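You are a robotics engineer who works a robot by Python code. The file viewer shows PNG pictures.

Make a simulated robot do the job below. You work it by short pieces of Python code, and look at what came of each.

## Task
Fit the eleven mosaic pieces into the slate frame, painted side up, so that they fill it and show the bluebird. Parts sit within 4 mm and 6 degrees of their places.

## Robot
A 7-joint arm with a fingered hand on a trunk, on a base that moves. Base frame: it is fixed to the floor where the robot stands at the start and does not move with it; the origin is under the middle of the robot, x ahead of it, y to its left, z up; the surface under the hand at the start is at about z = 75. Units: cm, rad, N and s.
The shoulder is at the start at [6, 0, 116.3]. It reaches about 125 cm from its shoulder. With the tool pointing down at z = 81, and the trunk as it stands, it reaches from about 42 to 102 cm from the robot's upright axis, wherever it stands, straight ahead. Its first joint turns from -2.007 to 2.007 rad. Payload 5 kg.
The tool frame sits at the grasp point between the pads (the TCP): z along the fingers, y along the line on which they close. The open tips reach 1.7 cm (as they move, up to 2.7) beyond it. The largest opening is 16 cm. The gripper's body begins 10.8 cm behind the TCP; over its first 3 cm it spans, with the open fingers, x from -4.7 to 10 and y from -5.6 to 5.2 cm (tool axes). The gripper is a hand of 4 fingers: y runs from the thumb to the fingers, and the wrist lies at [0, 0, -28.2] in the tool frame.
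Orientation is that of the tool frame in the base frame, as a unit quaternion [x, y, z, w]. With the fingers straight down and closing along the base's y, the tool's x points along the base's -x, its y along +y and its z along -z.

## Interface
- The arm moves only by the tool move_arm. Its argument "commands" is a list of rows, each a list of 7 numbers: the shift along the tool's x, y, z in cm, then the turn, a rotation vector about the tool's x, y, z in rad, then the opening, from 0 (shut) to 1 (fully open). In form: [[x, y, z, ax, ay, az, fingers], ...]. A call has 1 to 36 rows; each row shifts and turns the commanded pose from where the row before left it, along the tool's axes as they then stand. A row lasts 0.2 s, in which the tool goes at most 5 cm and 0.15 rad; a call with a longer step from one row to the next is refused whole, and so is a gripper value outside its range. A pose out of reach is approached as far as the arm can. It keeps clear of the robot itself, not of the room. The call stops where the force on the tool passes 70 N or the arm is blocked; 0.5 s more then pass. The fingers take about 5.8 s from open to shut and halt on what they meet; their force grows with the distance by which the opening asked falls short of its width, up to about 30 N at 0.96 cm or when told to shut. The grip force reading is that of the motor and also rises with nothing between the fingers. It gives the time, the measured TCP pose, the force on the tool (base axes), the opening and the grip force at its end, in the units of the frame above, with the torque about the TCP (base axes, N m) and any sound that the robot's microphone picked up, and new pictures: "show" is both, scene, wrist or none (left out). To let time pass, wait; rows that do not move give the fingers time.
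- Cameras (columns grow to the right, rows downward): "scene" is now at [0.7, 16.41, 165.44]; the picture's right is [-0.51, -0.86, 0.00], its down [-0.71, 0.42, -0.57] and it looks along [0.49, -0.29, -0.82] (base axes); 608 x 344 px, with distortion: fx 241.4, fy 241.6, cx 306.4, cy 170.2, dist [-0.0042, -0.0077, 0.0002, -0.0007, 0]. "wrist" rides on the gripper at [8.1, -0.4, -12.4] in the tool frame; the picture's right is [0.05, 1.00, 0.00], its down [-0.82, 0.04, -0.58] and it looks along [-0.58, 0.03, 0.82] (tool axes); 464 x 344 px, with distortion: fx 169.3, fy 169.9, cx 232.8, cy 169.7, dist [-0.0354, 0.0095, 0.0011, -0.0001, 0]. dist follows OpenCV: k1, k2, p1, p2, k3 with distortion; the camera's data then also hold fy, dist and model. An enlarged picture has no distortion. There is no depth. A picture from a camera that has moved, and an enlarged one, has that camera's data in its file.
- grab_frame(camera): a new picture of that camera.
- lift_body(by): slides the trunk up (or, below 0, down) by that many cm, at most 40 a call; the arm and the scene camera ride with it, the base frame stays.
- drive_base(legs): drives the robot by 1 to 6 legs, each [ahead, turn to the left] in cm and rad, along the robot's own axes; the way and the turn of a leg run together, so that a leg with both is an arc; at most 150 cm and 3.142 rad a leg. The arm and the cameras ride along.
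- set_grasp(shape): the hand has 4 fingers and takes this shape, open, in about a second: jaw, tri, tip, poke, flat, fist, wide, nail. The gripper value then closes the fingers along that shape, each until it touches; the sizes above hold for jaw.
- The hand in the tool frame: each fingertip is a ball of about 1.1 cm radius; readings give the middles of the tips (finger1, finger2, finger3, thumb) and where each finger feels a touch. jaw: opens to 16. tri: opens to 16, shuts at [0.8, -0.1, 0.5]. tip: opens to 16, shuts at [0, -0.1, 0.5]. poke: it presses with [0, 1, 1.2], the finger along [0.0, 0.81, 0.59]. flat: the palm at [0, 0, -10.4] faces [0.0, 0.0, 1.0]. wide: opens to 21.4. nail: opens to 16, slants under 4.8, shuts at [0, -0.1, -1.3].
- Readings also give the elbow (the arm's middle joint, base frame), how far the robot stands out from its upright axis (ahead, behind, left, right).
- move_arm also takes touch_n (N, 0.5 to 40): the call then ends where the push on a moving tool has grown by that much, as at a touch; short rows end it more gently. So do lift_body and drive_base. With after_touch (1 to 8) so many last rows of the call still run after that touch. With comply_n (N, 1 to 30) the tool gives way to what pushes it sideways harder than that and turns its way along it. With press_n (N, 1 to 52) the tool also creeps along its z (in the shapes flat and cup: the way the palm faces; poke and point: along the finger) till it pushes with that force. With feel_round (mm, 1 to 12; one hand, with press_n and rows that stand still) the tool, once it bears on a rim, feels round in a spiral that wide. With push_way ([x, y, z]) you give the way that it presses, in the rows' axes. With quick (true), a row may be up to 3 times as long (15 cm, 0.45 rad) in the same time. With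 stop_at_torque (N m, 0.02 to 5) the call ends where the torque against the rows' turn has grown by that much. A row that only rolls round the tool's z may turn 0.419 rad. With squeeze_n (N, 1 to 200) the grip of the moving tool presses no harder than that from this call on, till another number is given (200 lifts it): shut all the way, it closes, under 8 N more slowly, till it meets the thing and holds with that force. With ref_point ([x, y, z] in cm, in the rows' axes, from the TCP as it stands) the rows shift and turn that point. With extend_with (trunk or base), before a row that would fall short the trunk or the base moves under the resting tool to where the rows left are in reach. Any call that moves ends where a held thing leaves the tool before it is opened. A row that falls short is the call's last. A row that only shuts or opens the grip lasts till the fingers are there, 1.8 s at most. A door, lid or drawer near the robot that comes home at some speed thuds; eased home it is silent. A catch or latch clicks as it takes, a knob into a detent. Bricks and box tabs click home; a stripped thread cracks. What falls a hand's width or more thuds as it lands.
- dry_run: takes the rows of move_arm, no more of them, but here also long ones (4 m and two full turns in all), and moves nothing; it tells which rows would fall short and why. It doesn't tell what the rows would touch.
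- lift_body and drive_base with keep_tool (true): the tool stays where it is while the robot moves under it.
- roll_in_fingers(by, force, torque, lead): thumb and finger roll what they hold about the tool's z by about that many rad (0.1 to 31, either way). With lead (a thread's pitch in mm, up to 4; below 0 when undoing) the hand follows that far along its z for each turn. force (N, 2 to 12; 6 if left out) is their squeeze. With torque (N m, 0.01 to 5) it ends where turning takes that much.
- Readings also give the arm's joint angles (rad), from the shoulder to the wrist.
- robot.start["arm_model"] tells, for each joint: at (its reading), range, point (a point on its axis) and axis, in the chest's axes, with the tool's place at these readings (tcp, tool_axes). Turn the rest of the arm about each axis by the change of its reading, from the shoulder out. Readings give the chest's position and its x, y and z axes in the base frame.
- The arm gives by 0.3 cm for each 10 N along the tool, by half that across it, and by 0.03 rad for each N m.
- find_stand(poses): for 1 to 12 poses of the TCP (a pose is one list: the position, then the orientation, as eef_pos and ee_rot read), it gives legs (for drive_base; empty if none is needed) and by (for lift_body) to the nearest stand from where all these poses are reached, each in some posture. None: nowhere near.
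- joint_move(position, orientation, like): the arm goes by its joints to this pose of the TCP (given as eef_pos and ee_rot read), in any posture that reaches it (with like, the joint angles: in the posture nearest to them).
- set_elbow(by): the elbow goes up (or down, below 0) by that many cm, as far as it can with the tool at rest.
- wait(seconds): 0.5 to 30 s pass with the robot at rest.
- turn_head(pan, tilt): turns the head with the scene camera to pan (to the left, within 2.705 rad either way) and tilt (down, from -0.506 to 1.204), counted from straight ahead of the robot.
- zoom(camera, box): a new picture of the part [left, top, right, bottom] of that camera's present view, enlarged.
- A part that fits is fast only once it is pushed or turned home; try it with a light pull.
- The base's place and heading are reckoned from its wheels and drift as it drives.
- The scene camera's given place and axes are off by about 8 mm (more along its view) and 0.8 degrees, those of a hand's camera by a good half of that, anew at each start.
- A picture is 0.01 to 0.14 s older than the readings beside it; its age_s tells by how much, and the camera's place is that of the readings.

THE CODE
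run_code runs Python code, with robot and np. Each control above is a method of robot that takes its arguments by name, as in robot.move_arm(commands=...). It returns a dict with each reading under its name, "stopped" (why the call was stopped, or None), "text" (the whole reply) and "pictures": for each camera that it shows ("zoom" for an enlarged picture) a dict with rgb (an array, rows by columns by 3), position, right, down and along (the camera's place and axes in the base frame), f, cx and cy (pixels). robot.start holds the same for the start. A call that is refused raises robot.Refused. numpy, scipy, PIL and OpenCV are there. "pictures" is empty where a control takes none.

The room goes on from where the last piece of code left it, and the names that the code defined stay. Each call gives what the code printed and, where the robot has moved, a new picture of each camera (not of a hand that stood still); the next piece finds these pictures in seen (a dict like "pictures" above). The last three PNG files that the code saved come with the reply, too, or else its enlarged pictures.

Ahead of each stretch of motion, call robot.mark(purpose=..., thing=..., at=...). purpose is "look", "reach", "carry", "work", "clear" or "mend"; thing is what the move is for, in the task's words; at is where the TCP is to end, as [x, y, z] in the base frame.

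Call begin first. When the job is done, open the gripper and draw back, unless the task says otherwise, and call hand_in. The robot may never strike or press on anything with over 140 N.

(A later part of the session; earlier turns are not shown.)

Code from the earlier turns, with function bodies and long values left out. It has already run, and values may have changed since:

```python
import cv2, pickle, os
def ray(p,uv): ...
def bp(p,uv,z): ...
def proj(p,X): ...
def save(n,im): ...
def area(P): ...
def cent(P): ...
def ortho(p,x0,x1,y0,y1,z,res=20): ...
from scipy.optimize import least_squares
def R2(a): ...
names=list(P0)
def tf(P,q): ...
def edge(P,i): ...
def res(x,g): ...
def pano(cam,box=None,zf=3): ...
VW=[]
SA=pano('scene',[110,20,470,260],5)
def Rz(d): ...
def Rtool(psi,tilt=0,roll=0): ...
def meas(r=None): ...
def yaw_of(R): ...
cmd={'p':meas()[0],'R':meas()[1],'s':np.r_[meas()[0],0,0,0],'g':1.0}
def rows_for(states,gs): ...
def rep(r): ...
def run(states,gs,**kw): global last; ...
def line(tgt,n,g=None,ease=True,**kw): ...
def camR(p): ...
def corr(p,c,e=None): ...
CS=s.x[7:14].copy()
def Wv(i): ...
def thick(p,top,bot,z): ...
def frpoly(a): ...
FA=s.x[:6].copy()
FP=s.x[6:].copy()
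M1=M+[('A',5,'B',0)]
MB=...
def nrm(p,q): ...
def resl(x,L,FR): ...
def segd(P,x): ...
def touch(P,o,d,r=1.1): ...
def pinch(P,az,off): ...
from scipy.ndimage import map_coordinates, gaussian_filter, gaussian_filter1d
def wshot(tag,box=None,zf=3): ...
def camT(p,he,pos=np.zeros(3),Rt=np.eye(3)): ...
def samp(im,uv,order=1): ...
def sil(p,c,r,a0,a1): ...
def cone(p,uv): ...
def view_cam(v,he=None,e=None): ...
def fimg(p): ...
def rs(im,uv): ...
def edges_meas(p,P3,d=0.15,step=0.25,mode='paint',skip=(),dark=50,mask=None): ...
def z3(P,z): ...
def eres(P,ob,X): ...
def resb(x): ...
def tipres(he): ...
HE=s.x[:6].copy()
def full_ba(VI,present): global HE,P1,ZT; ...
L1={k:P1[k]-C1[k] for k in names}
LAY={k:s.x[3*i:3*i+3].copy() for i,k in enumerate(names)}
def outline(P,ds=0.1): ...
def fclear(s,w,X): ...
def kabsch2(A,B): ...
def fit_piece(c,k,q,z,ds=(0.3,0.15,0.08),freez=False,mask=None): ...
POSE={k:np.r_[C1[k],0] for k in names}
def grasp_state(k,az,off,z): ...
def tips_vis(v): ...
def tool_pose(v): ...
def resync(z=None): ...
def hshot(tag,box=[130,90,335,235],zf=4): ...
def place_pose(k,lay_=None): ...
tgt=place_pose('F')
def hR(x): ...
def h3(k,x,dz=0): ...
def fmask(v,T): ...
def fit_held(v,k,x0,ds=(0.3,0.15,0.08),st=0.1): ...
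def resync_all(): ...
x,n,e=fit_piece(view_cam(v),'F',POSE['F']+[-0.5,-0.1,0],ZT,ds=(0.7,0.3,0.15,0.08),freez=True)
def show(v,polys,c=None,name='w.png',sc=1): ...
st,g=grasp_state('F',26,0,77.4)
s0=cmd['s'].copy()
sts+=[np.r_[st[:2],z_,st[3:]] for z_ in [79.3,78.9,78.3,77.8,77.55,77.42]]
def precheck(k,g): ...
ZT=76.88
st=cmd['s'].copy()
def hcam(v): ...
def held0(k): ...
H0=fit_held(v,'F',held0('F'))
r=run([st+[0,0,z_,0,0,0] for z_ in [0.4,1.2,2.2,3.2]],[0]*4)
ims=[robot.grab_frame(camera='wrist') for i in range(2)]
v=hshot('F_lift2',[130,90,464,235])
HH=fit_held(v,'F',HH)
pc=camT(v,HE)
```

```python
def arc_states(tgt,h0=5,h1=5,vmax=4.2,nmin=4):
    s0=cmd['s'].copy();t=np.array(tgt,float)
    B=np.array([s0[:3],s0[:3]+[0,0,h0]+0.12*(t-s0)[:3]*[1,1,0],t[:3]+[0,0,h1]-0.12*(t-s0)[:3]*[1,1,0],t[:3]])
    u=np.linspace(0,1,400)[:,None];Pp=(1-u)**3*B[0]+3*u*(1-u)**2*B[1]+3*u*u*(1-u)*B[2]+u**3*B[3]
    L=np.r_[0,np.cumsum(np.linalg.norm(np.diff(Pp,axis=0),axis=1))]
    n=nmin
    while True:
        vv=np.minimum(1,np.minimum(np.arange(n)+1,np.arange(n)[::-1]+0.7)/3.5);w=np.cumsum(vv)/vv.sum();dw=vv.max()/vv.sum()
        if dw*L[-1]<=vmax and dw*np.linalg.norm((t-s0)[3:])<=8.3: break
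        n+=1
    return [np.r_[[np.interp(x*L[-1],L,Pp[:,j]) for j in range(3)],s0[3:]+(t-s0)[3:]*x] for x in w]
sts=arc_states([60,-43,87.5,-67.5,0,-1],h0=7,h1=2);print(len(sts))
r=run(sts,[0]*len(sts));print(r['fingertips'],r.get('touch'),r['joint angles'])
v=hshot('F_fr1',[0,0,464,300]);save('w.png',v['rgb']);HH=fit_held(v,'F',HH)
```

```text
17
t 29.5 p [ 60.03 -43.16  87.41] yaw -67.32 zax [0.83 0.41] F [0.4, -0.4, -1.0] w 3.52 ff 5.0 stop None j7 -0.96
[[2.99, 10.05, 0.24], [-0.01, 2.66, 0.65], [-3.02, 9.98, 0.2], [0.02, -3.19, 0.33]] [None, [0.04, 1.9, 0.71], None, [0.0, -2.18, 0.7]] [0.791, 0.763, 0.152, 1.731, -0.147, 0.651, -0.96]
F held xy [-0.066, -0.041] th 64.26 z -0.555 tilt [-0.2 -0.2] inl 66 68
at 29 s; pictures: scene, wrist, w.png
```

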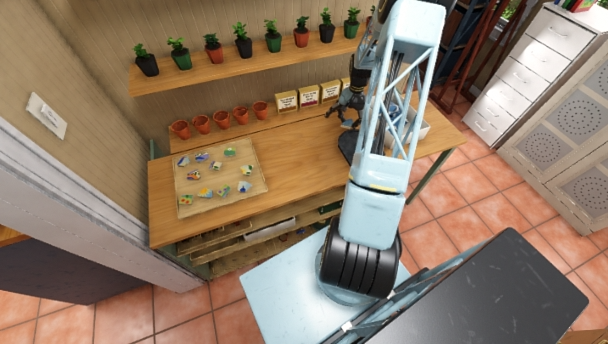

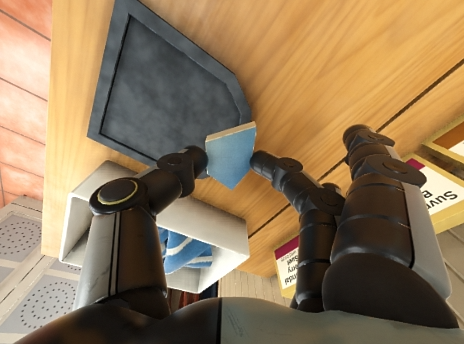

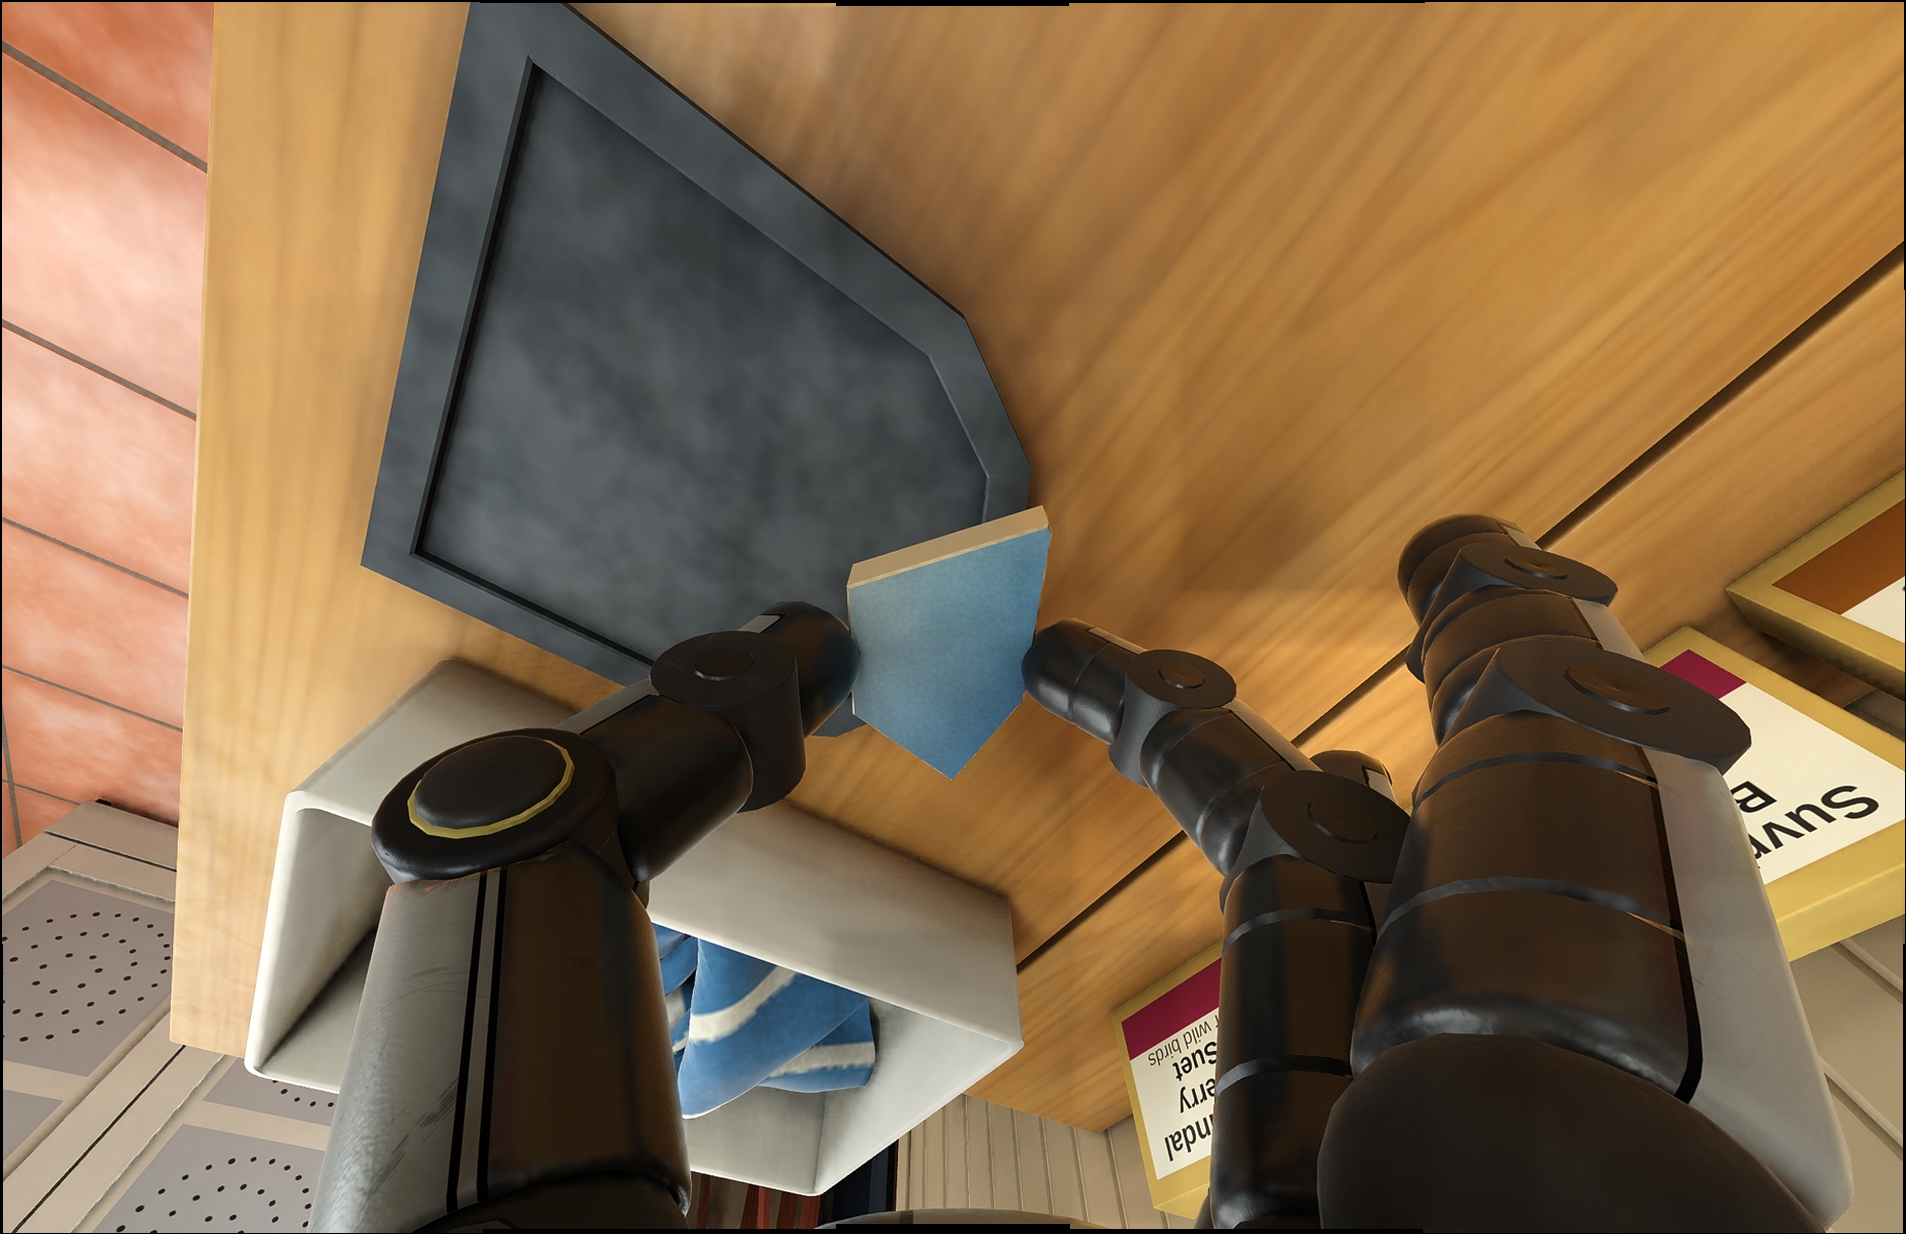

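```python
def offset_poly(P,d):
    out=[]
    for i in range(len(P)):
        _,n0=nrm(*edge(P,i-1 if i else len(P)-1));_,n1=nrm(*edge(P,i));out.append(P[i]+d*(n0+n1)/(1+n0@n1))
    return np.array(out)
def tri(cs,uvs):
    A=np.zeros((3,3));b=np.zeros(3)
    for c,uv in zip(cs,uvs):
        d=ray(c,uv)[0];d/=np.linalg.norm(d);M_=np.eye(3)-np.outer(d,d);A+=M_;b+=M_@c['position']
    X=np.linalg.solve(A,b);return X,[np.linalg.norm(proj(c,X)[0]-uv).round(1) for c,uv in zip(cs,uvs)]
vf=VW[-1];cf=view_cam(vf);c0=view_cam(VW[0])
for a_,b_ in [((929,355),(78,226)),((989,476),(72,316)),((964,317),(121,244)),((1032,469),(109,349))]: print(tri([cf,c0],[a_,b_]))
for zz in [76.4,76.6]:
    X=bp(cf,[(530,56),(929,355),(989,476),(411,555),(964,317),(1032,469),(361,565)],zz);print(X[:,:2].tolist(),np.linalg.norm(X[0]-X[3]),np.linalg.norm(X[0]-X[1]))
print(tf(frpoly(FA),FP))
cs_=corr(SA,CS)
print('bin',tri([cf,cs_],[(1020,1047),(1273,402)]),tri([cf,cs_],[(290,795),(1412,580)]),bp(cf,[(440,660),(1005,897)],75))
a_=pano('wrist',[75,105,152,162],6);b_=pano('wrist',[100,0,177,57],6);c_=pano('wrist',[195,75,272,132],6)
save('t.png',np.hstack([cv2.resize(np.clip(q['rgb']*1.6,0,255).astype(np.uint8),(660,490)) for q in (a_,b_,c_)]))
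```

```text
(array([ 57.7 , -38.96,  76.67]), [np.float64(3.0), np.float64(3.0)])
(array([ 61.08, -41.47,  76.66]), [np.float64(2.6), np.float64(2.5)])
(array([ 58.23, -37.57,  76.7 ]), [np.float64(3.4), np.float64(3.2)])
(array([ 62.3 , -40.62,  76.74]), [np.float64(3.4), np.float64(3.0)])
[[45.82483673144182, -37.156999350569286], [57.623072871245284, -38.99555139971752], [61.03748211601636, -41.52398127604387], [43.411749638242725, -52.98840578885593], [58.151980023964086, -37.5948393592278], [62.263702751187616, -40.68096875102181], [41.80215050047468, -54.17137590907239]] 16.01425674621173 11.940630203133825
[[45.91556878748586, -37.145406738148644], [57.61256457591741, -38.96818222093003], [60.99767486552503, -41.474915707553265], [43.523188330627285, -52.8409642977104], [58.1369331903878, -37.57948965330639], [62.21337333395091, -40.63913705064783], [41.927401120366426, -54.01378338270312]] 15.876838833844571 11.838167972081422
[[ 46.19 -37.18]
 [ 57.73 -38.97]
 [ 61.08 -41.44]
 [ 62.6  -45.45]
 [ 61.94 -49.73]
 [ 59.28 -53.1 ]
 [ 55.34 -54.45]
 [ 43.8  -52.66]]
bin (array([ 73.2 , -62.78,  83.55]), [np.float64(1.1), np.float64(0.4)]) (array([ 45.32, -56.41,  85.27]), [np.float64(12.6), np.float64(4.0)]) [[ 43.81 -58.7   75.  ]
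 [ 73.13 -62.72  75.  ]]
at 29 s; pictures: t.png
```

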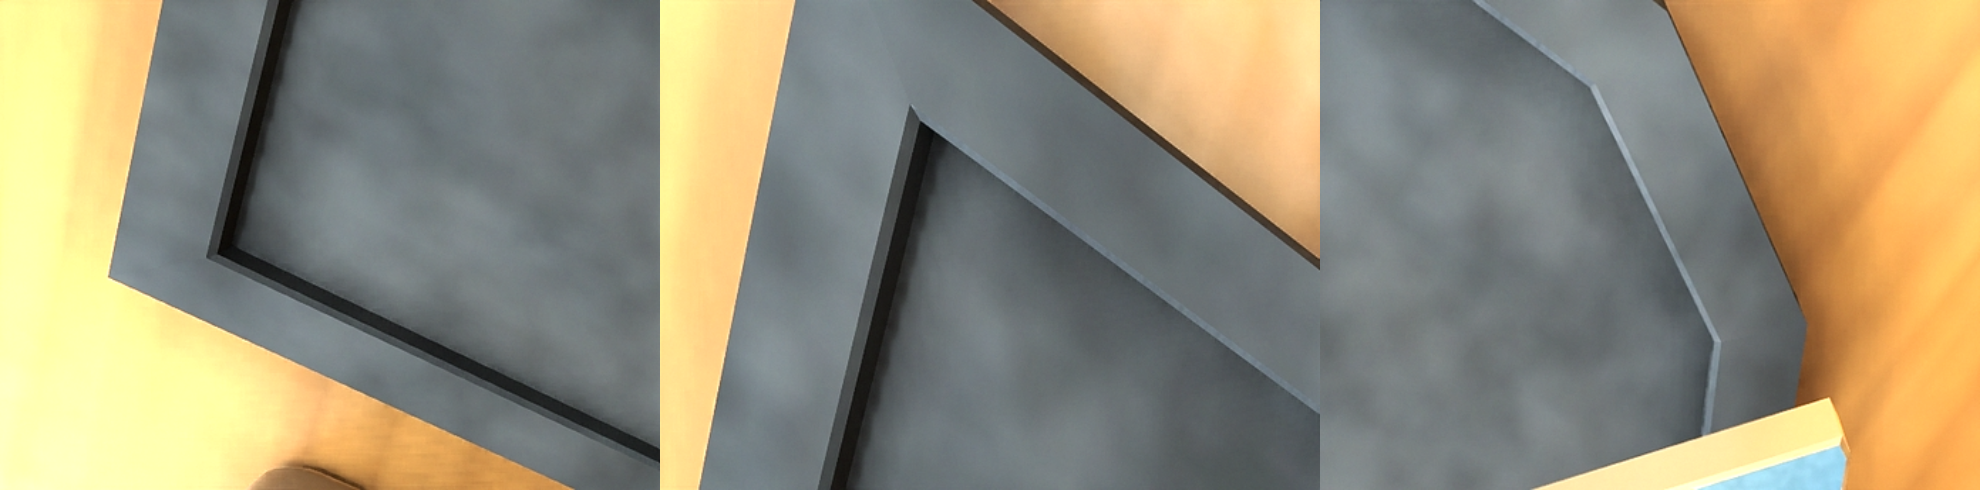

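```python
ZR=76.65
FP=np.array([44.85,-45.0,np.radians(-8.7)])
def profile(c,i,z,u0=0.2,u1=0.5,d0=-0.9,d1=2.0):
    P=tf(frpoly(FA),FP);a,b=edge(P,i);t,n=nrm(a,b);ds=np.arange(d0,d1,0.005);us=np.linspace(u0,u1,40)
    X=a+us[:,None,None]*(b-a)+ds[None,:,None]*n
    pr=rs(fimg(c),proj(c,z3(X.reshape(-1,2),z)).reshape(40,-1,2)).mean(0).sum(1);g=gaussian_filter1d(pr,3,order=1)
    pk=[(round(ds[j],3),round(float(g[j]),1)) for j in range(1,len(g)-1) if abs(g[j])>=abs(g[j-1]) and abs(g[j])>abs(g[j+1]) and abs(g[j])>1.5]
    m_=a+(u0+u1)/2*(b-a);print(i,'tan %.3f'%(((m_-c['position'][:2])@n)/(c['position'][2]-z)),[(float(a),b) for a,b in pk])
for i,u0,u1 in [(0,.1,.3),(0,.7,.9),(1,.2,.8),(2,.1,.3),(6,.7,.9),(6,.3,.5),(7,.1,.3),(7,.7,.9)]: profile(cf,i,ZR,u0,u1)
pc=camT(vf,HE)
for uv,x_ in [((490,782),1.6),((372,830),1.3),((722,663),1.4),((1180,672),1.2),((1340,818),1.3),((1410,830),1.2)]:
    d=ray(pc,uv)[0];print(uv,pc['position']+d*(x_-pc['position'][0])/d[0])
print(bp(cf,[(290,795),(1020,1047),(700,930)],83.5))
```

```text
0 tan -0.130 [(0.03, 11.4), (0.12, -1.8), (1.47, -14.4), (1.57, 24.1)]
0 tan -0.130 [(0.03, 9.0), (1.475, -12.9), (1.575, 14.6)]
1 tan -0.082 [(0.005, 10.9), (0.095, -4.9), (1.445, -7.6), (1.5, 3.6)]
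2 tan 0.096 [(-0.02, 9.0), (0.11, -5.6)]
6 tan 0.810 [(-0.365, -10.0), (-0.05, 9.0), (0.045, -2.6), (0.135, 9.4), (1.405, -1.7), (1.49, 9.5), (1.58, -1.6)]
6 tan 0.810 [(-0.355, -7.5), (-0.04, 7.9), (0.145, 3.5), (1.495, 5.0)]
7 tan 0.435 [(-0.26, -4.4), (-0.135, -5.4), (0.04, 12.7), (0.185, 13.2), (1.48, -1.7), (1.54, 16.7), (1.595, -2.6)]
7 tan 0.435 [(-0.275, -3.4), (-0.14, -4.2), (0.035, 12.7), (0.18, 12.5), (1.485, -1.7), (1.535, 19.3), (1.585, -2.1)]
(490, 782) [ 1.6  -6.24 -5.45]
(372, 830) [ 1.3  -7.48 -6.1 ]
(722, 663) [ 1.4  -4.13 -1.96]
(1180, 672) [ 1.2   4.49 -1.29]
(1340, 818) [ 1.3   5.72 -5.27]
(1410, 830) [ 1.2   6.76 -5.36]
[[ 44.09 -58.29  83.5 ]
 [ 73.18 -62.83  83.5 ]
 [ 57.52 -60.    83.5 ]]
at 29 s; pictures: none, as the robot has not moved
```

```python
PLACED={}
WO=1.45
def prism_mask(m,c,top,bot,grow=4):
    uv=proj(c,np.vstack([top,bot]));hull=cv2.convexHull(np.int32(uv));cv2.fillPoly(m,[hull],1);cv2.polylines(m,[hull],True,1,2*grow)
def full_mask(v,k=None,H=None):
    if 'T' not in v: v['T']=tips_vis(v)
    m=fmask(v,v['T']);pc=camT(v,HE)
    def chain(pts,r_):
        for a,b in zip(pts[:-1],pts[1:]):
            for u in np.linspace(0,1,15):
                Y=np.array(a)*(1-u)+np.array(b)*u;c=proj(pc,Y)[0];dd=Y-pc['position'];rp=r_*pc['f']*np.linalg.norm(dd)/(dd@pc['along'])**2
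                cv2.circle(m,(int(c[0]),int(c[1])),int(rp),1,-1)
    chain([(0,-6.3,-5.4),(0,-3.8,-11)],1.8);chain([(0,5.8,-5.3),(0,3.8,-11)],1.5)
    for i in (0,2): chain([v['tips'][i],(v['tips'][i][0],4,-11)],1.6)
    if k: prism_mask(m,hcam(v),h3(k,H),h3(k,H,-1.25))
    return m
def frame_meas(c,fp,zr,fa,d,mask,inner=True):
    P=tf(frpoly(fa),fp);Po=offset_poly(P,WO);tn=[((P[i]-c['position'][:2])@nrm(*edge(P,i))[1]) for i in range(8)];h=c['position'][2]-zr
    to=(np.array(tn)+WO)/h
    o=[edges_meas(c,z3(Po,zr),d=d,step=0.4,mode='up',skip=[i for i in range(8) if to[i]<0.01],mask=mask),edges_meas(c,z3(Po,zr),d=d,step=0.4,mode='dn',skip=[i for i in range(8) if to[i]>-0.05],mask=mask)]
    oi=edges_meas(c,z3(P,zr-0.1),d=min(d,0.07),step=0.4,mode='up',mask=mask) if inner else np.zeros((0,4))
    return np.vstack(o),oi
def frame_res(c,fp,zr,fa,oo,oi,wo=None):
    P=tf(frpoly(fa),fp);r_=[eres(offset_poly(P,wo or WO),oo,bp(c,oo[:,1:3],zr))]
    if len(oi): r_.append(eres(P,oi,bp(c,oi[:,1:3],zr-0.1)))
    return np.concatenate(r_)
def fit_frame(v,mask,ds=(0.4,0.15,0.07)):
    c=view_cam(v);x=np.r_[FP,ZR]
    for d in ds:
        oo,oi=frame_meas(c,x[:3],x[3],FA,d,mask,inner=d<0.2)
        s=least_squares(lambda x:np.r_[frame_res(c,x[:3],x[3],FA,oo,oi)/0.02,(x[3]-ZR)/0.05],x,loss='soft_l1');x=s.x
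    print('frame',x[:2].round(3).tolist(),'th %.2f z %.3f'%(np.degrees(x[2]),x[3]),int((abs(s.fun)<2).sum()),len(oo),len(oi));return x
vf['fm']=full_mask(vf,'F',HH);x=fit_frame(vf,vf['fm']);FP=x[:3].copy();ZR=x[3]
def place_state(q,H,hb,zr=None):
    a=q[2]-H[2];a=np.radians(cmd['s'][3])+(a-np.radians(cmd['s'][3])+np.pi)%(2*np.pi)-np.pi
    return np.r_[q[:2]-R2(a)@H[:2],(zr or ZR)-0.5+hb+1.2-H[3],np.degrees(a),cmd['s'][4:]]
st=place_state(place_pose('F'),HH,1.4);print(st)
robot.mark(purpose='carry',thing='plain sky mosaic piece',at=[st[0],st[1],st[2]-0.9])
r=line(st,5);print(r['fingertips'],r.get('touch'))
v=hshot('F_fr2',[0,0,350,240]);HH=fit_held(v,'F',HH);v['fm']=full_mask(v,'F',HH);x=fit_frame(v,v['fm'])
P=tf(frpoly(FA),x[:3]);show(v,[(z3(P,x[3]-0.1),(255,0,0)),(z3(offset_poly(P,WO),x[3]),(0,255,0))])
```

```text
frame [44.809, -44.965] th -8.71 z 76.728 189 94 96
[ 60.23 -45.3   79.38 -67.9    0.    -1.  ]
t 31.0 p [ 60.26 -45.45  79.21] yaw -67.83 zax [0.77 0.73] F [0.2, 1.0, -1.5] w 3.52 ff 5.1 stop None j7 -0.969
[[2.99, 10.05, 0.24], [-0.01, 2.66, 0.65], [-3.02, 9.98, 0.2], [0.02, -3.19, 0.33]] [None, [-0.04, 1.92, 0.67], None, [0.01, -2.22, 0.7]]
F held xy [-0.167, -0.048] th 64.38 z -0.368 tilt [0.1 0.7] inl 65 67
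frame [44.836, -44.866] th -9.19 z 76.806 187 109 82
at 31 s; pictures: scene, wrist, w.png
```

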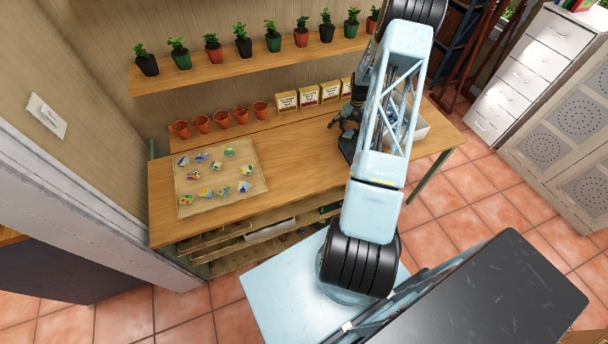

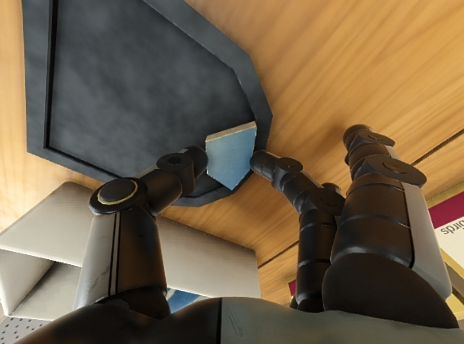

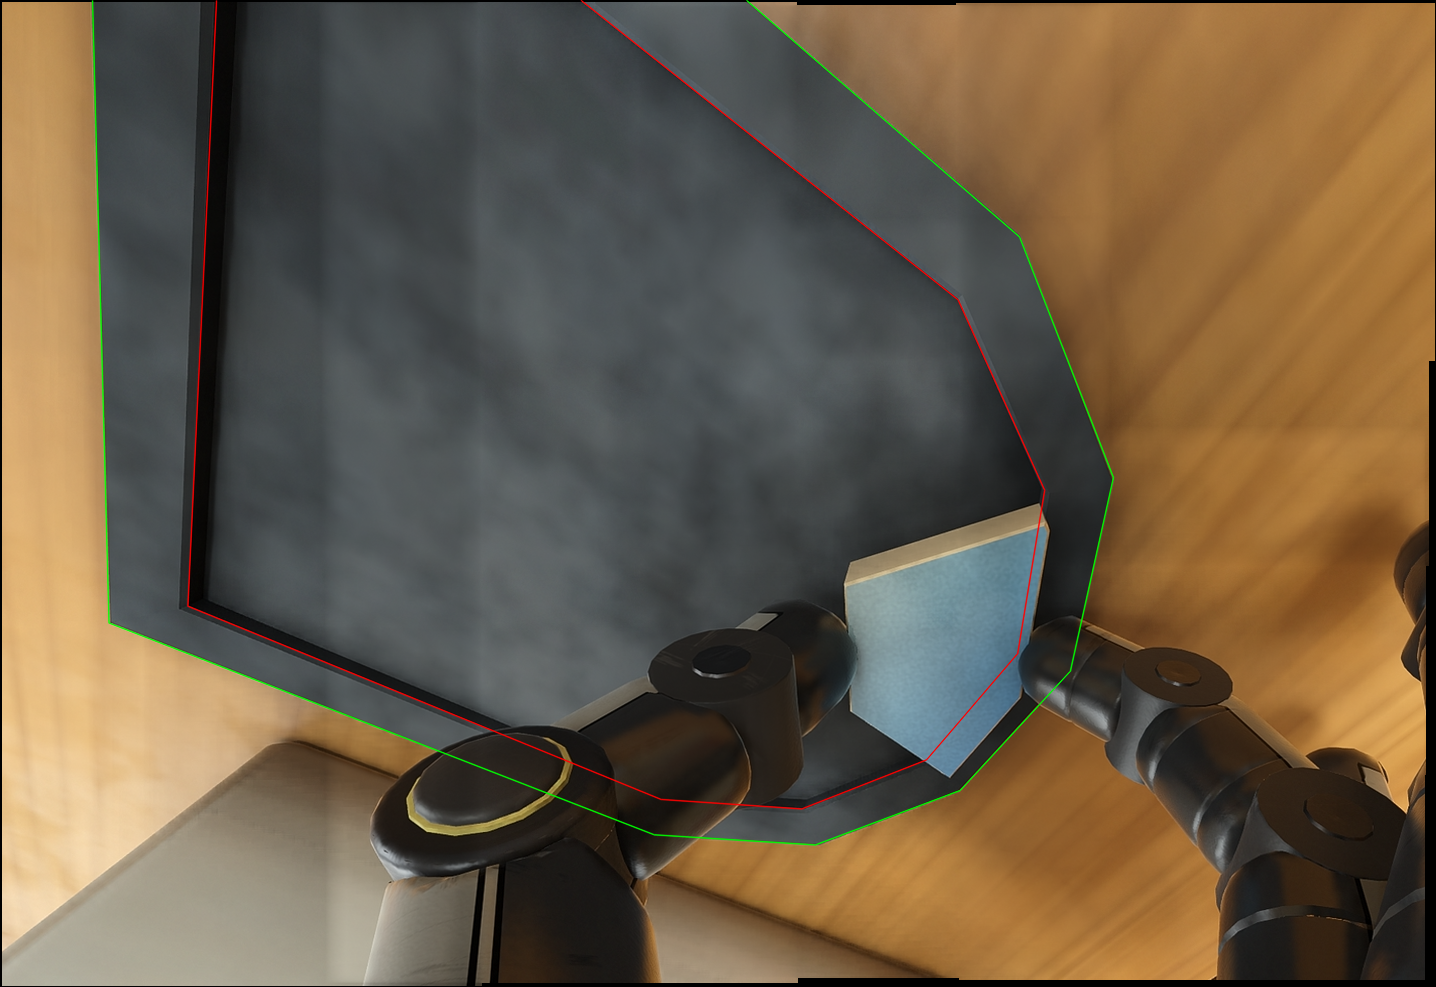

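```python
def edges_meas(p,P3,d=0.15,step=0.25,mode='paint',skip=(),dark=50,mask=None):
    im=fimg(p);out=[];H,W=im.shape[:2]
    nz=np.cross(P3[2]-P3[1],P3[1]-P3[0]);nz/=np.linalg.norm(nz)
    for i in range(len(P3)):
        if i in skip: continue
        a,b=edge(P3,i);L=np.linalg.norm(b-a);t=(b-a)/L;n=np.cross(nz,t)
        us=np.arange(0.28,L-0.27,step) if L>0.7 else np.array([0.4,0.6])*L
        ds=np.arange(-d-0.08,d+0.08,0.005);ws=np.linspace(-0.1,0.1,9)
        for u in us:
            X=a+(u+ws[:,None,None])*t+ds[None,:,None]*n
            if (X[0,0]-p['position'])@p['along']<2: continue
            uv=proj(p,X.reshape(-1,3)).reshape(len(ws),len(ds),2)
            if uv.min()<8 or uv[...,0].max()>W-8 or uv[...,1].max()>H-12: continue
            if mask is not None and mask[uv[4,:,1].astype(int),uv[4,:,0].astype(int)].any(): continue
            pr=rs(im,uv).mean(0);ppc=np.linalg.norm(uv[4,-1]-uv[4,0])/(ds[-1]-ds[0])
            if mode=='paint' and pr[:10].max()<dark: continue
            gr=gaussian_filter1d(pr,max(1.5,0.5/ppc/0.005),axis=0,order=1)/0.005/ppc
            if mode=='paint':
                c0=pr[:16].mean(0);lum=max(c0.max(),150);dv=np.array([1.0,0.86,0.66])*max(lum*1.1,pr.max())-c0
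                g=gr@(dv/np.linalg.norm(dv))
            elif mode=='up': g=gr.sum(1)
            else: g=-gr.sum(1)
            pk=[j for j in range(16,len(g)-16) if g[j]>=g[j-1] and g[j]>g[j+1]]
            if mode=='paint':
                gn=np.linalg.norm(gr,axis=1);pn=[j for j in range(16,len(g)-16) if gn[j]>=gn[j-1] and gn[j]>gn[j+1]]
                if not pn or gn[pn].max()<10: continue
                gm=gn[pn].max();j=[j for j in pn if gn[j]>0.5*gm][0]
                pk=[j_ for j_ in pk if g[j_]>max(7,0.2*gm) and j-16<=j_<=j+2]
                if pk: j=pk[int(np.argmax(g[pk]))]
            else:
                if not pk or max(g[pk])<3: continue
                j=pk[int(np.argmax(g[pk]))]
            out.append((i,*uv[4,j],ds[j]))
    return np.array(out).reshape(-1,4)
for v in VW[-5:]: print(v['tag'],end=' ');fit_held(v,'F',np.r_[-0.06,-0.045,np.radians(64.3),-0.56,0,0],ds=(0.15,0.1))
def frame_ba(vs,zprior=None):
    global FA,FP,ZR,WO
    obs=[]
    for v in vs:
        x=fit_frame(v,v.get('fm'));obs.append(frame_meas(view_cam(v),x[:3],x[3],FA,0.1,v.get('fm')))
    def f(x):
        E=x[11:].reshape(-1,6);r_=[(E[:,:3]/0.07).ravel(),(E[:,3:]/0.003).ravel(),(x[:6]-FA)/0.2]
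        if zprior: r_.append([(x[9]-(tool_pose(vs[-1])[0][2]-vs[-1].get('e',np.zeros(6))[2]+E[-1,2]-zprior))/0.02])
        for v,e,(oo,oi) in zip(vs,E,obs): r_.append(frame_res(view_cam(v,e=e),x[6:9],x[9],x[:6],oo,oi,x[10])/0.03)
        return np.concatenate(r_)
    s=least_squares(f,np.r_[FA,FP,ZR,WO,np.zeros(6*len(vs))],loss='soft_l1');x=s.x
    print(x[:11].round(3).tolist(),x[11:].reshape(-1,6).round(3).tolist(),np.median(abs(s.fun))*0.03)
    FA=x[:6].copy();FP=x[6:9].copy();ZR=x[9];WO=x[10]
    for v,e in zip(vs,x[11:].reshape(-1,6)): v['e']=e.copy()
vf2=VW[-1]
frame_ba([VW[0],vf,vf2])
s=least_squares(resl,np.r_[np.concatenate([LAY[k] for k in names]),.15,.15],args=(L1,frpoly(FA)))
print('gaps',s.x[33:].round(3).tolist(),s.fun.std(),abs(s.fun).max())
LAY={k:s.x[3*i:3*i+3].copy() for i,k in enumerate(names)}
print(s.fun[60:].round(2))
```

```text
F_grip F held xy [-0.058, -0.073] th 64.20 z -0.555 tilt [-0.5 -0.4] inl 65 67
F_lift F held xy [-0.031, -0.05] th 64.43 z -0.611 tilt [ 0.8 -0.7] inl 67 67
F_lift2 F held xy [-0.036, -0.044] th 64.31 z -0.608 tilt [ 0.5 -0.7] inl 66 66
F_fr1 F held xy [-0.043, -0.042] th 64.29 z -0.596 tilt [ 0.2 -0.4] inl 64 66
F_fr2 F held xy [-0.087, -0.069] th 64.26 z -0.512 tilt [0.1 0.2] inl 65 67
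frame [44.992, -44.787] th -9.40 z 76.756 72 42 29
frame [44.809, -44.965] th -8.71 z 76.729 189 94 96
frame [44.836, -44.866] th -9.19 z 76.806 186 109 82
[7.817, 11.716, 5.812, 15.415, 2.198, 17.421, 44.822, -44.88, -0.156, 76.825, 1.451] [[-0.053, -0.01, -0.001, 0.0, 0.003, -0.003], [0.024, 0.002, 0.046, 0.001, 0.002, -0.004], [0.02, 0.008, -0.045, 0.002, 0.005, 0.001]] 0.0017418397796781782
gaps [0.194, 0.116] 0.01938612681248562 0.07246485262785796
[ 0.01  0.02  0.01 -0.02 -0.03 -0.   -0.01 -0.01  0.01  0.01 -0.    0.01  0.01  0.02  0.01 -0.01  0.    0.01 -0.01 -0.01 -0.04 -0.01  0.01  0.02  0.01 -0.01
 -0.01  0.01  0.   -0.    0.03  0.  ]
at 31 s; pictures: none, as the robot has not moved
```

```python
v=hshot('F_close',[195,118,272,200],6);HH=fit_held(vf2,'F',np.r_[-0.06,-0.045,np.radians(64.3),-0.56,0,0],ds=(0.15,0.1))
c=hcam(v);P=h3('F',HH)
for i,(u0,u1) in enumerate([(.1,.45),(.4,.9),(.1,.8),(.6,.95),(.1,.9)]):
    a,b=edge(P,i);t,n=nrm(a[:2],b[:2]);ds=np.arange(-0.2,0.9,0.003);us=np.linspace(u0,u1,40)
    X=a+us[:,None,None]*(b-a)+ds[None,:,None]*np.r_[n,0]
    pr=rs(fimg(c),proj(c,X.reshape(-1,3)).reshape(40,-1,2)).mean(0)[:,0];g_=gaussian_filter1d(pr,2,order=1)
    print(i,'tan %.2f'%(((a-c['position'])[:2]@n)/(c['position'][2]-a[2])),[(float(round(ds[j],3)),round(float(g_[j]),1)) for j in range(1,len(g_)-1) if abs(g_[j])>=abs(g_[j-1]) and abs(g_[j])>abs(g_[j+1]) and abs(g_[j])>1.2])
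show(v,[(h3('F',HH,-1.2),(255,0,0))],c=c,sc=2.5)
```

```text
F held xy [-0.087, -0.069] th 64.26 z -0.512 tilt [0.1 0.2] inl 65 67
0 tan 0.20 [(-0.002, 2.3), (0.019, 2.7), (0.052, -11.8)]
1 tan 0.52 [(0.016, 4.6), (0.049, -10.3), (0.505, 5.8)]
2 tan 0.66 [(0.007, -6.4)]
3 tan 0.13 [(-0.041, -2.3), (0.004, -6.3)]
4 tan -0.42 [(-0.005, 6.7), (0.076, -3.9), (0.475, -11.6)]
at 31 s; pictures: w.png
```

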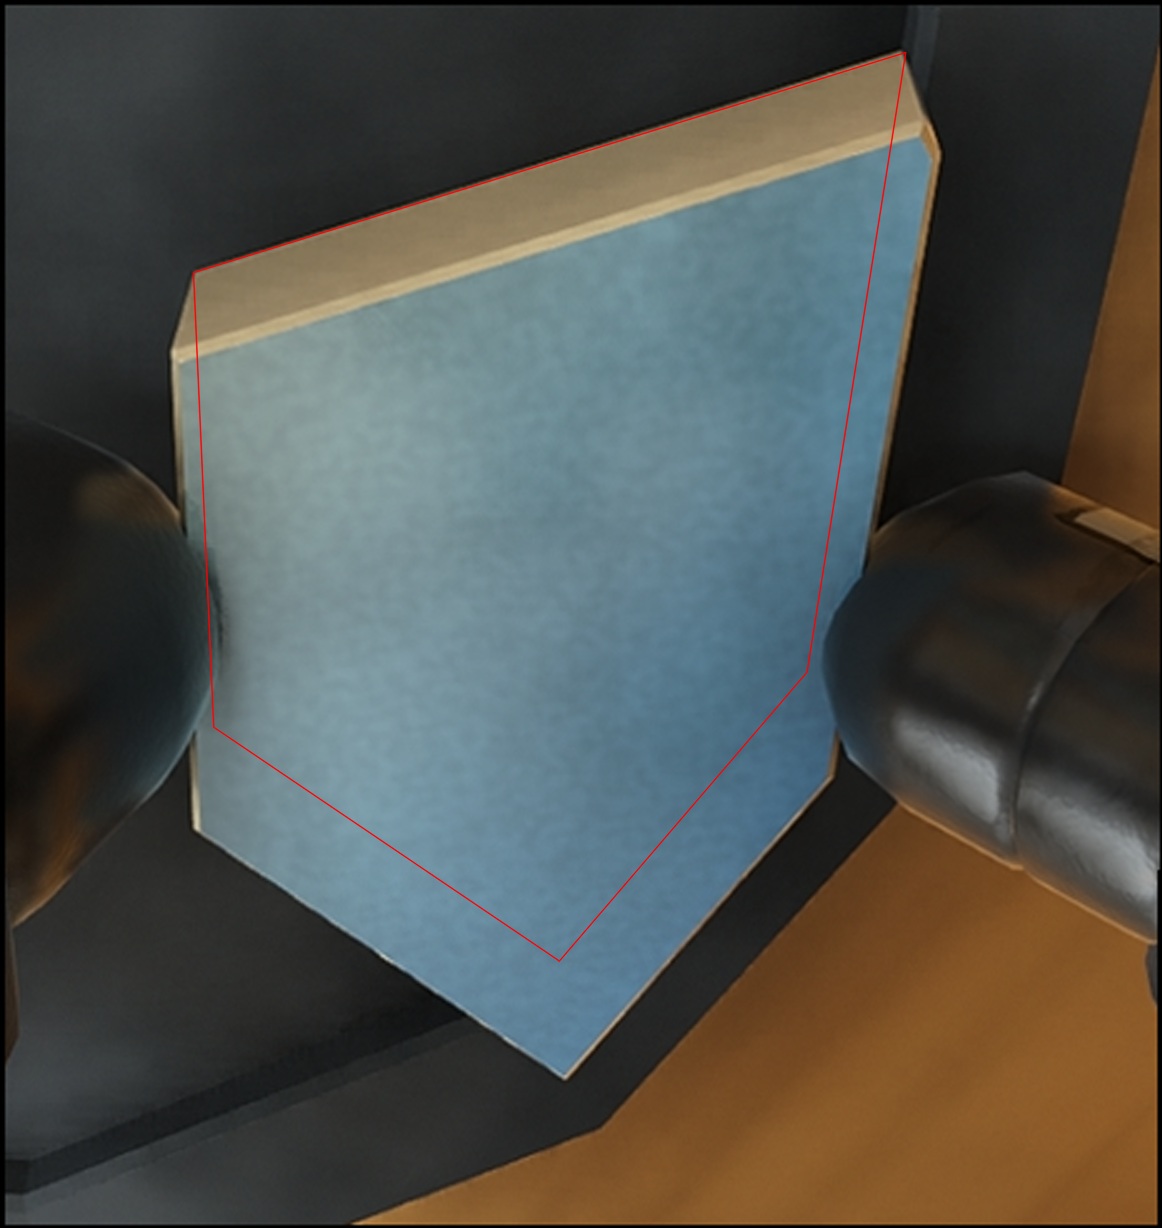

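```python
def wrap(a): return (a+np.pi)%(2*np.pi)-np.pi
def held_world(v,H):
    tp,Rt=tool_pose(v);Rl=Rt@Rtool(0,*v['s'][4:]).T
    X=tp+Rl@[H[0],H[1],H[3]];Rw=Rl@hR(H);return np.r_[X[:2],np.arctan2(Rw[1,0],Rw[0,0]),X[2]],Rw
def to_frame(q,fp): return np.r_[R2(-fp[2])@(q[:2]-fp[:2]),wrap(q[2]-fp[2])]
def err_held(v,k,H,fx,goal=None):
    w,Rw=held_world(v,H);wb=w.copy();wb[:2]-=0.8*Rw[:2,2];q=to_frame(wb,fx);goal=LAY[k] if goal is None else goal
    e=np.r_[q[:2]-goal[:2],wrap(q[2]-goal[2])];hb=w[3]-1.2-(fx[3]-0.5)
    print(k,'err up %.3f left %.3f ang %.2f  bottom over floor %.2f'%(e[0],e[1],np.degrees(e[2]),hb));return e,hb,q
def corr_state(e,dz,H):
    s=cmd['s'].copy();a=np.radians(s[3]);s[:2]+=-R2(FP[2])@e[:2]+R2(a)@H[:2]-R2(a-e[2])@H[:2];s[3]-=np.degrees(e[2]);s[2]+=dz;return s
def fit_held(v,k,x0,ds=(0.3,0.15,0.1),st=0.1,sz=0.3):
    c=hcam(v);x=np.array(x0,float);v['T']=tips_vis(v);v['mask']=fmask(v,v['T'])
    for d in ds:
        ob=edges_meas(c,h3(k,x),d=d,mask=v['mask'],step=0.18,dark=30);rr=ray(c,ob[:,1:3])
        def f(x):
            R=hR(x);o=(c['position']-[x[0],x[1],x[3]])@R;dd=rr@R;X=o-dd*(o[2]/dd[:,2])[:,None]
            return np.r_[(eres(L1[k],ob,X)-x[6])/0.015,(x[:6]-x0)/[0.5,0.5,0.3,sz,st,st],x[6]/0.02]
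        s=least_squares(f,np.r_[x,0],loss='soft_l1');x=s.x[:6]
    print(k,'held xy',x[:2].round(3).tolist(),'th %.2f z %.3f'%(np.degrees(x[2]),x[3]),'tilt',np.degrees(x[4:]).round(1),'grow %.3f'%s.x[6],'inl',int((abs(s.fun[:-7])<2).sum()),len(ob))
    return x
H0=np.r_[-0.06,-0.045,np.radians(64.3),-0.56,0,0]
for v in VW[-6:-1]: HH=fit_held(v,'F',H0,ds=(0.15,0.1),sz=0.02)
e,hb,q=err_held(vf2,'F',HH,np.r_[FP,ZR])
st=corr_state(e,0,HH);s0=cmd['s'].copy()
sts=[np.r_[st[:2],s0[2]-d_,st[3:]] for d_ in [0.2,0.4,0.5,0.58,0.66,0.74,0.82,0.9,0.98,1.06,1.14]]
r=run(sts,[0]*len(sts),touch_n=2);print(r['fingertips'],r.get('touch'))
```

```text
F held xy [-0.055, -0.072] th 64.18 z -0.560 tilt [-0.6 -0.4] grow 0.001 inl 65 67
F held xy [-0.062, -0.052] th 64.43 z -0.562 tilt [ 0.8 -0.7] grow -0.008 inl 67 67
F held xy [-0.063, -0.048] th 64.35 z -0.562 tilt [ 0.7 -0.6] grow -0.007 inl 66 66
F held xy [-0.062, -0.05] th 64.39 z -0.561 tilt [ 0.5 -0.1] grow -0.001 inl 65 66
F held xy [-0.057, -0.067] th 64.23 z -0.561 tilt [0.2 0.1] grow 0.007 inl 65 67
F err up 0.025 left -0.116 ang 0.52  bottom over floor 1.17
t 33.5 p [ 60.24 -45.22  78.64] yaw -68.24 zax [0.7  0.63] F [-0.2, -0.2, 1.6] w 3.56 ff 5.1 stop stopped in row 10: the force on the tool changed by as much as was asked; the commanded pose now lies on the row's line, as far along as the tool got j7 -0.96
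[[2.99, 10.05, 0.24], [-0.01, 2.66, 0.65], [-3.02, 9.98, 0.2], [0.02, -3.19, 0.33]] [None, [-0.01, 2.03, 0.87], None, [-0.05, -2.27, 0.71]]
at 33 s; pictures: scene, wrist
```

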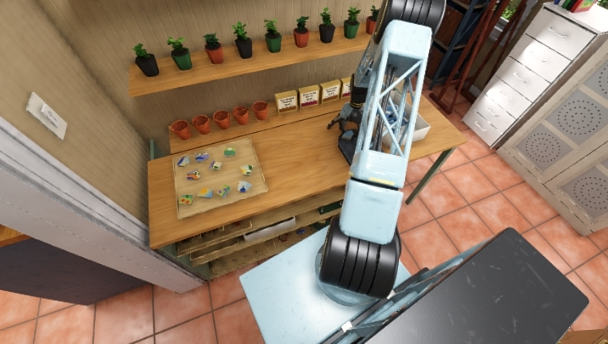

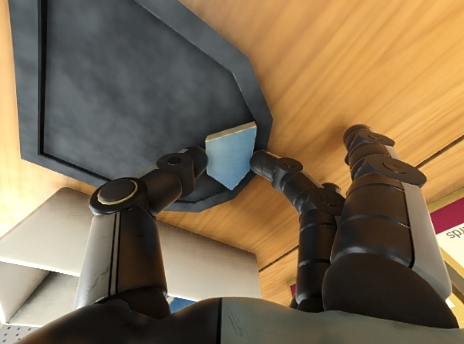

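```python
resync(78.58)
def localize(v,mask,ds=(0.4,0.15,0.07)):
    e=np.zeros(6)
    for d in ds:
        oo,oi=frame_meas(view_cam(v,e=e),FP,ZR,FA,d,mask,inner=d<0.2)
        s=least_squares(lambda e:np.r_[frame_res(view_cam(v,e=e),FP,ZR,FA,oo,oi)/0.015,e/[.2,.2,.12,.004,.004,.01]],e,loss='soft_l1' if d>0.1 else 'cauchy');e=s.x
    v['e']=e;print('loc',e[:3].round(2),np.degrees(e[3:]).round(2),int((abs(s.fun)<2).sum()),len(oo),len(oi),'tcp',tool_pose(v)[0])
def check_held(k,H,box=[0,0,350,240],goal=None,sz=0.02):
    v=hshot(k+'_chk',box);H=fit_held(v,k,H,ds=(0.15,0.1),sz=sz);m=full_mask(v,k,H)
    for kk,q in PLACED.items():
        P=tf(offset_poly(L1[kk],0.1),place_pose(kk,q));prism_mask(m,view_cam(v),z3(P,ZR+0.7),z3(P,ZR-0.1),6)
    v['fm']=m;localize(v,m);e,hb,q=err_held(v,k,H,np.r_[FP,ZR],goal);return v,H,e,hb,q
v,HH,e,hb,q=check_held('F',HH)
show(v,[(z3(tf(frpoly(FA),FP),ZR-0.1),(255,0,0))])
```

```text
F held xy [-0.043, -0.079] th 64.50 z -0.559 tilt [ 2.1 -0. ] grow 0.015 inl 57 66
loc [ 0.05 -0.   -0.06] [0.1  0.13 0.06] 198 108 85 tcp [ 60.28 -45.2   78.55]
F err up 0.038 left 0.045 ang 0.27  bottom over floor 0.47
at 33 s; pictures: w.png
```

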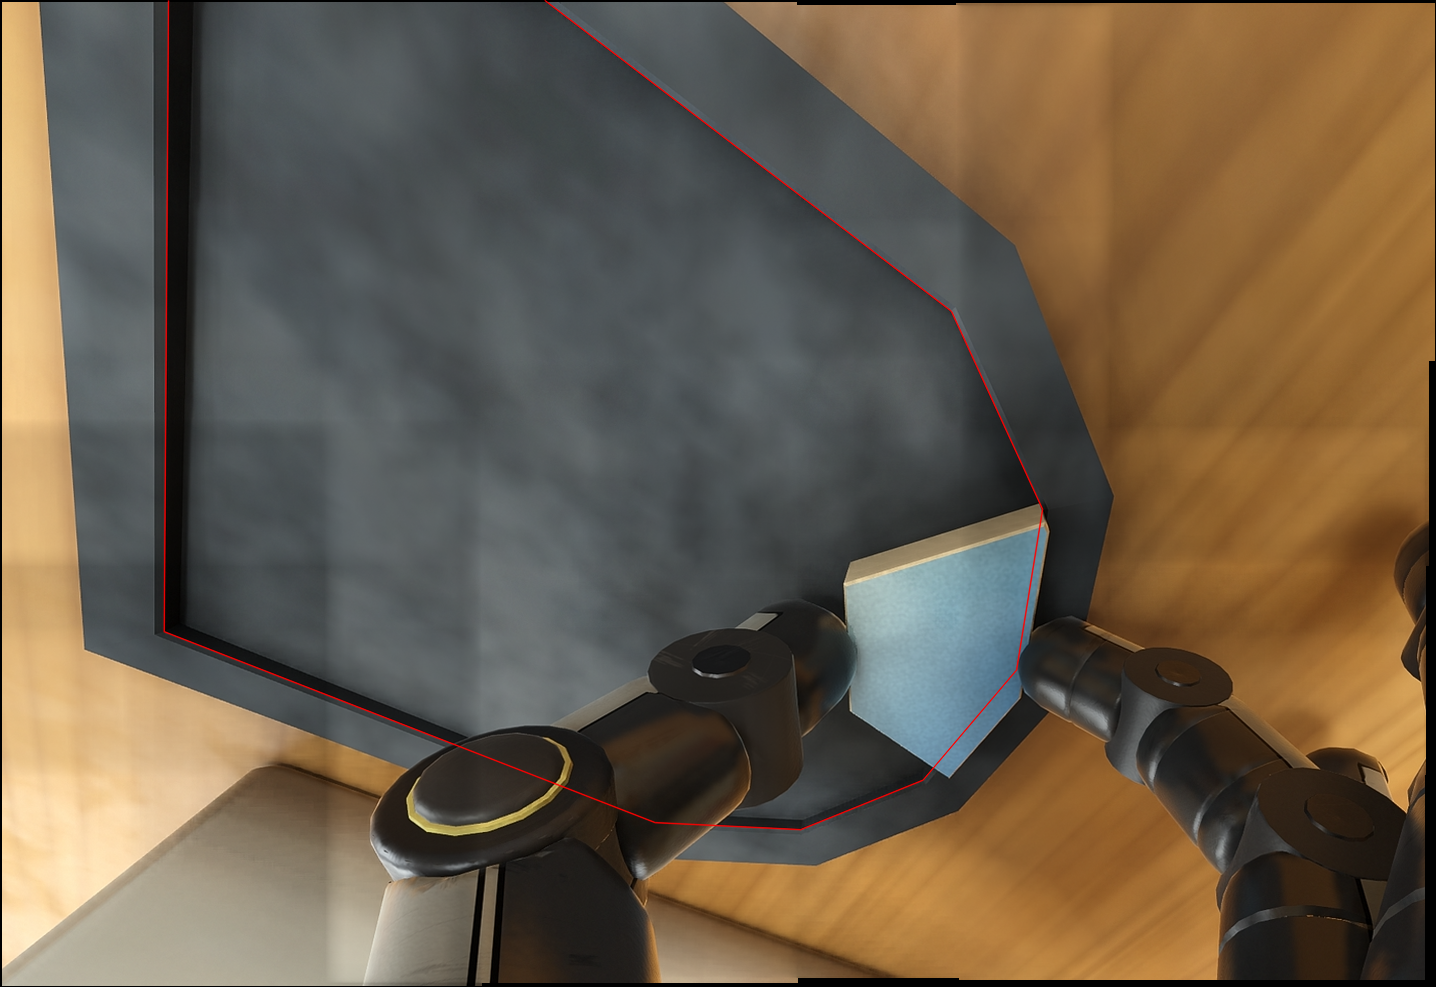

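```python
st=cmd['s'].copy();st[2]+=0.04
robot.mark(purpose='clear',thing='plain sky mosaic piece',at=list(st[:3]))
r=run([st],[3.1/16]);print(r['fingertips'],r.get('touch'))
r=run([st],[4.8/16]);print(r['fingertips'],r.get('touch'))
def fit6(c,k,q,z,mask=None,ds=(0.3,0.15,0.1),sz=0.3,st=0.15):
    x0=np.r_[q,z,0,0];x=x0.copy()
    for d in ds:
        ob=edges_meas(c,h3(k,x),d=d,mask=mask,step=0.18,dark=30)
        if len(ob)<10: return x0,0,0
        rr=ray(c,ob[:,1:3])
        def f(x):
            R=hR(x);o=(c['position']-[x[0],x[1],x[3]])@R;dd=rr@R;X=o-dd*(o[2]/dd[:,2])[:,None]
            return np.r_[(eres(L1[k],ob,X)-x[6])/0.015,(x[:6]-x0)/[0.3,0.3,0.1,sz,st,st],x[6]/0.01]
        s=least_squares(f,np.r_[x,0],loss='soft_l1' if d>0.1 else 'cauchy');x=s.x[:6]
    return x,int((abs(s.fun[:-7])<2).sum()),len(ob)
def gaps(k,q,others=None):
    others=PLACED if others is None else others;Q=tf(L1[k],q);o=[]
    for a_,i,j in MB:
        if a_==k:
            p,q_=edge(frpoly(FA),j);t,n=nrm(p,q_);o.append((f'rim{j}',[-(x-p)@n-0.055 for x in edge(Q,i)]))
    for a_,i,b_,j in M1+[(m[2],m[3],m[0],m[1]) for m in M1]:
        if a_==k and b_ in others:
            p,q_=edge(tf(L1[b_],others[b_]),j);t,n=nrm(p,q_);o.append((b_,[(x-p)@n-0.11 for x in edge(Q,i)]))
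    return o
def pg(k,q,others=None): print('   gaps',k,' '.join('%s %.2f/%.2f'%(n,*g) for n,g in gaps(k,q,others)))
def check_placed(ks,box=[0,0,350,240],v=None,upd=True,ds=(0.2,0.1)):
    if v is None:
        v=hshot('placed',box);m0=full_mask(v);v['m0']=m0;m=m0.copy()
        for kk,q in PLACED.items():
            P=tf(offset_poly(L1[kk],0.1),place_pose(kk,q));prism_mask(m,view_cam(v),z3(P,ZR+0.7),z3(P,ZR-0.1),6)
        v['fm']=m;localize(v,m)
    c=view_cam(v);out={}
    for k in ks:
        x,n,e=fit6(c,k,place_pose(k,PLACED[k]),ZR+0.7,v['m0'],sz=1e-3,st=1e-3,ds=ds)
        if e==0: print(k,'not seen');continue
        y,n2,e2=fit6(c,k,x[:3],ZR+0.7,v['m0'],ds=(0.1,0.08))
        q=to_frame(x[:3],FP);out[k]=q
        print(k,'off up %.3f left %.3f ang %.2f'%(*(q-LAY[k])[:2],np.degrees(wrap(q[2]-LAY[k][2]))),f'inl {n}/{e}','| free: dz %.2f'%(y[3]-ZR-0.7),'tilt',np.degrees(y[4:]).round(1),f'{n2}/{e2}')
        if upd and n>=30 and n>0.6*e: PLACED[k]=q
    for k in out: pg(k,PLACED[k])
    return v
PLACED['F']=q
v=check_placed('F');show(v,[])
```

```text
t 34.0 p [ 60.29 -45.32  78.5 ] yaw -68.24 zax [0.61 0.69] F [0.5, -0.3, 0.1] w 3.56 ff 5.2 stop None j7 -0.96
[[2.99, 10.05, 0.24], [-0.01, 2.66, 0.65], [-3.02, 9.98, 0.2], [0.02, -3.19, 0.33]] [None, [0.06, 1.97, 0.76], None, [0.05, -2.15, 0.71]]
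t 35.5 p [ 60.29 -45.34  78.48] yaw -68.40 zax [0.7  0.63] F [-0.5, -0.5, 0.2] w 4.7 ff 0.0 stop None j7 -0.96
[[3.0, 12.36, -1.52], [-0.04, 3.4, 0.61], [-2.92, 12.31, -1.43], [0.0, -3.76, 0.39]] None
loc [0.02 0.03 0.04] [0.07 0.17 0.13] 194 106 82 tcp [ 60.28 -45.23  78.59]
F off up 0.058 left -0.048 ang 0.63 inl 72/88 | free: dz 0.05 tilt [-0.4 -0.4] 74/88
   gaps F rim2 0.08/0.03 rim3 -0.00/-0.02
at 35 s; pictures: scene, wrist, w.png
```

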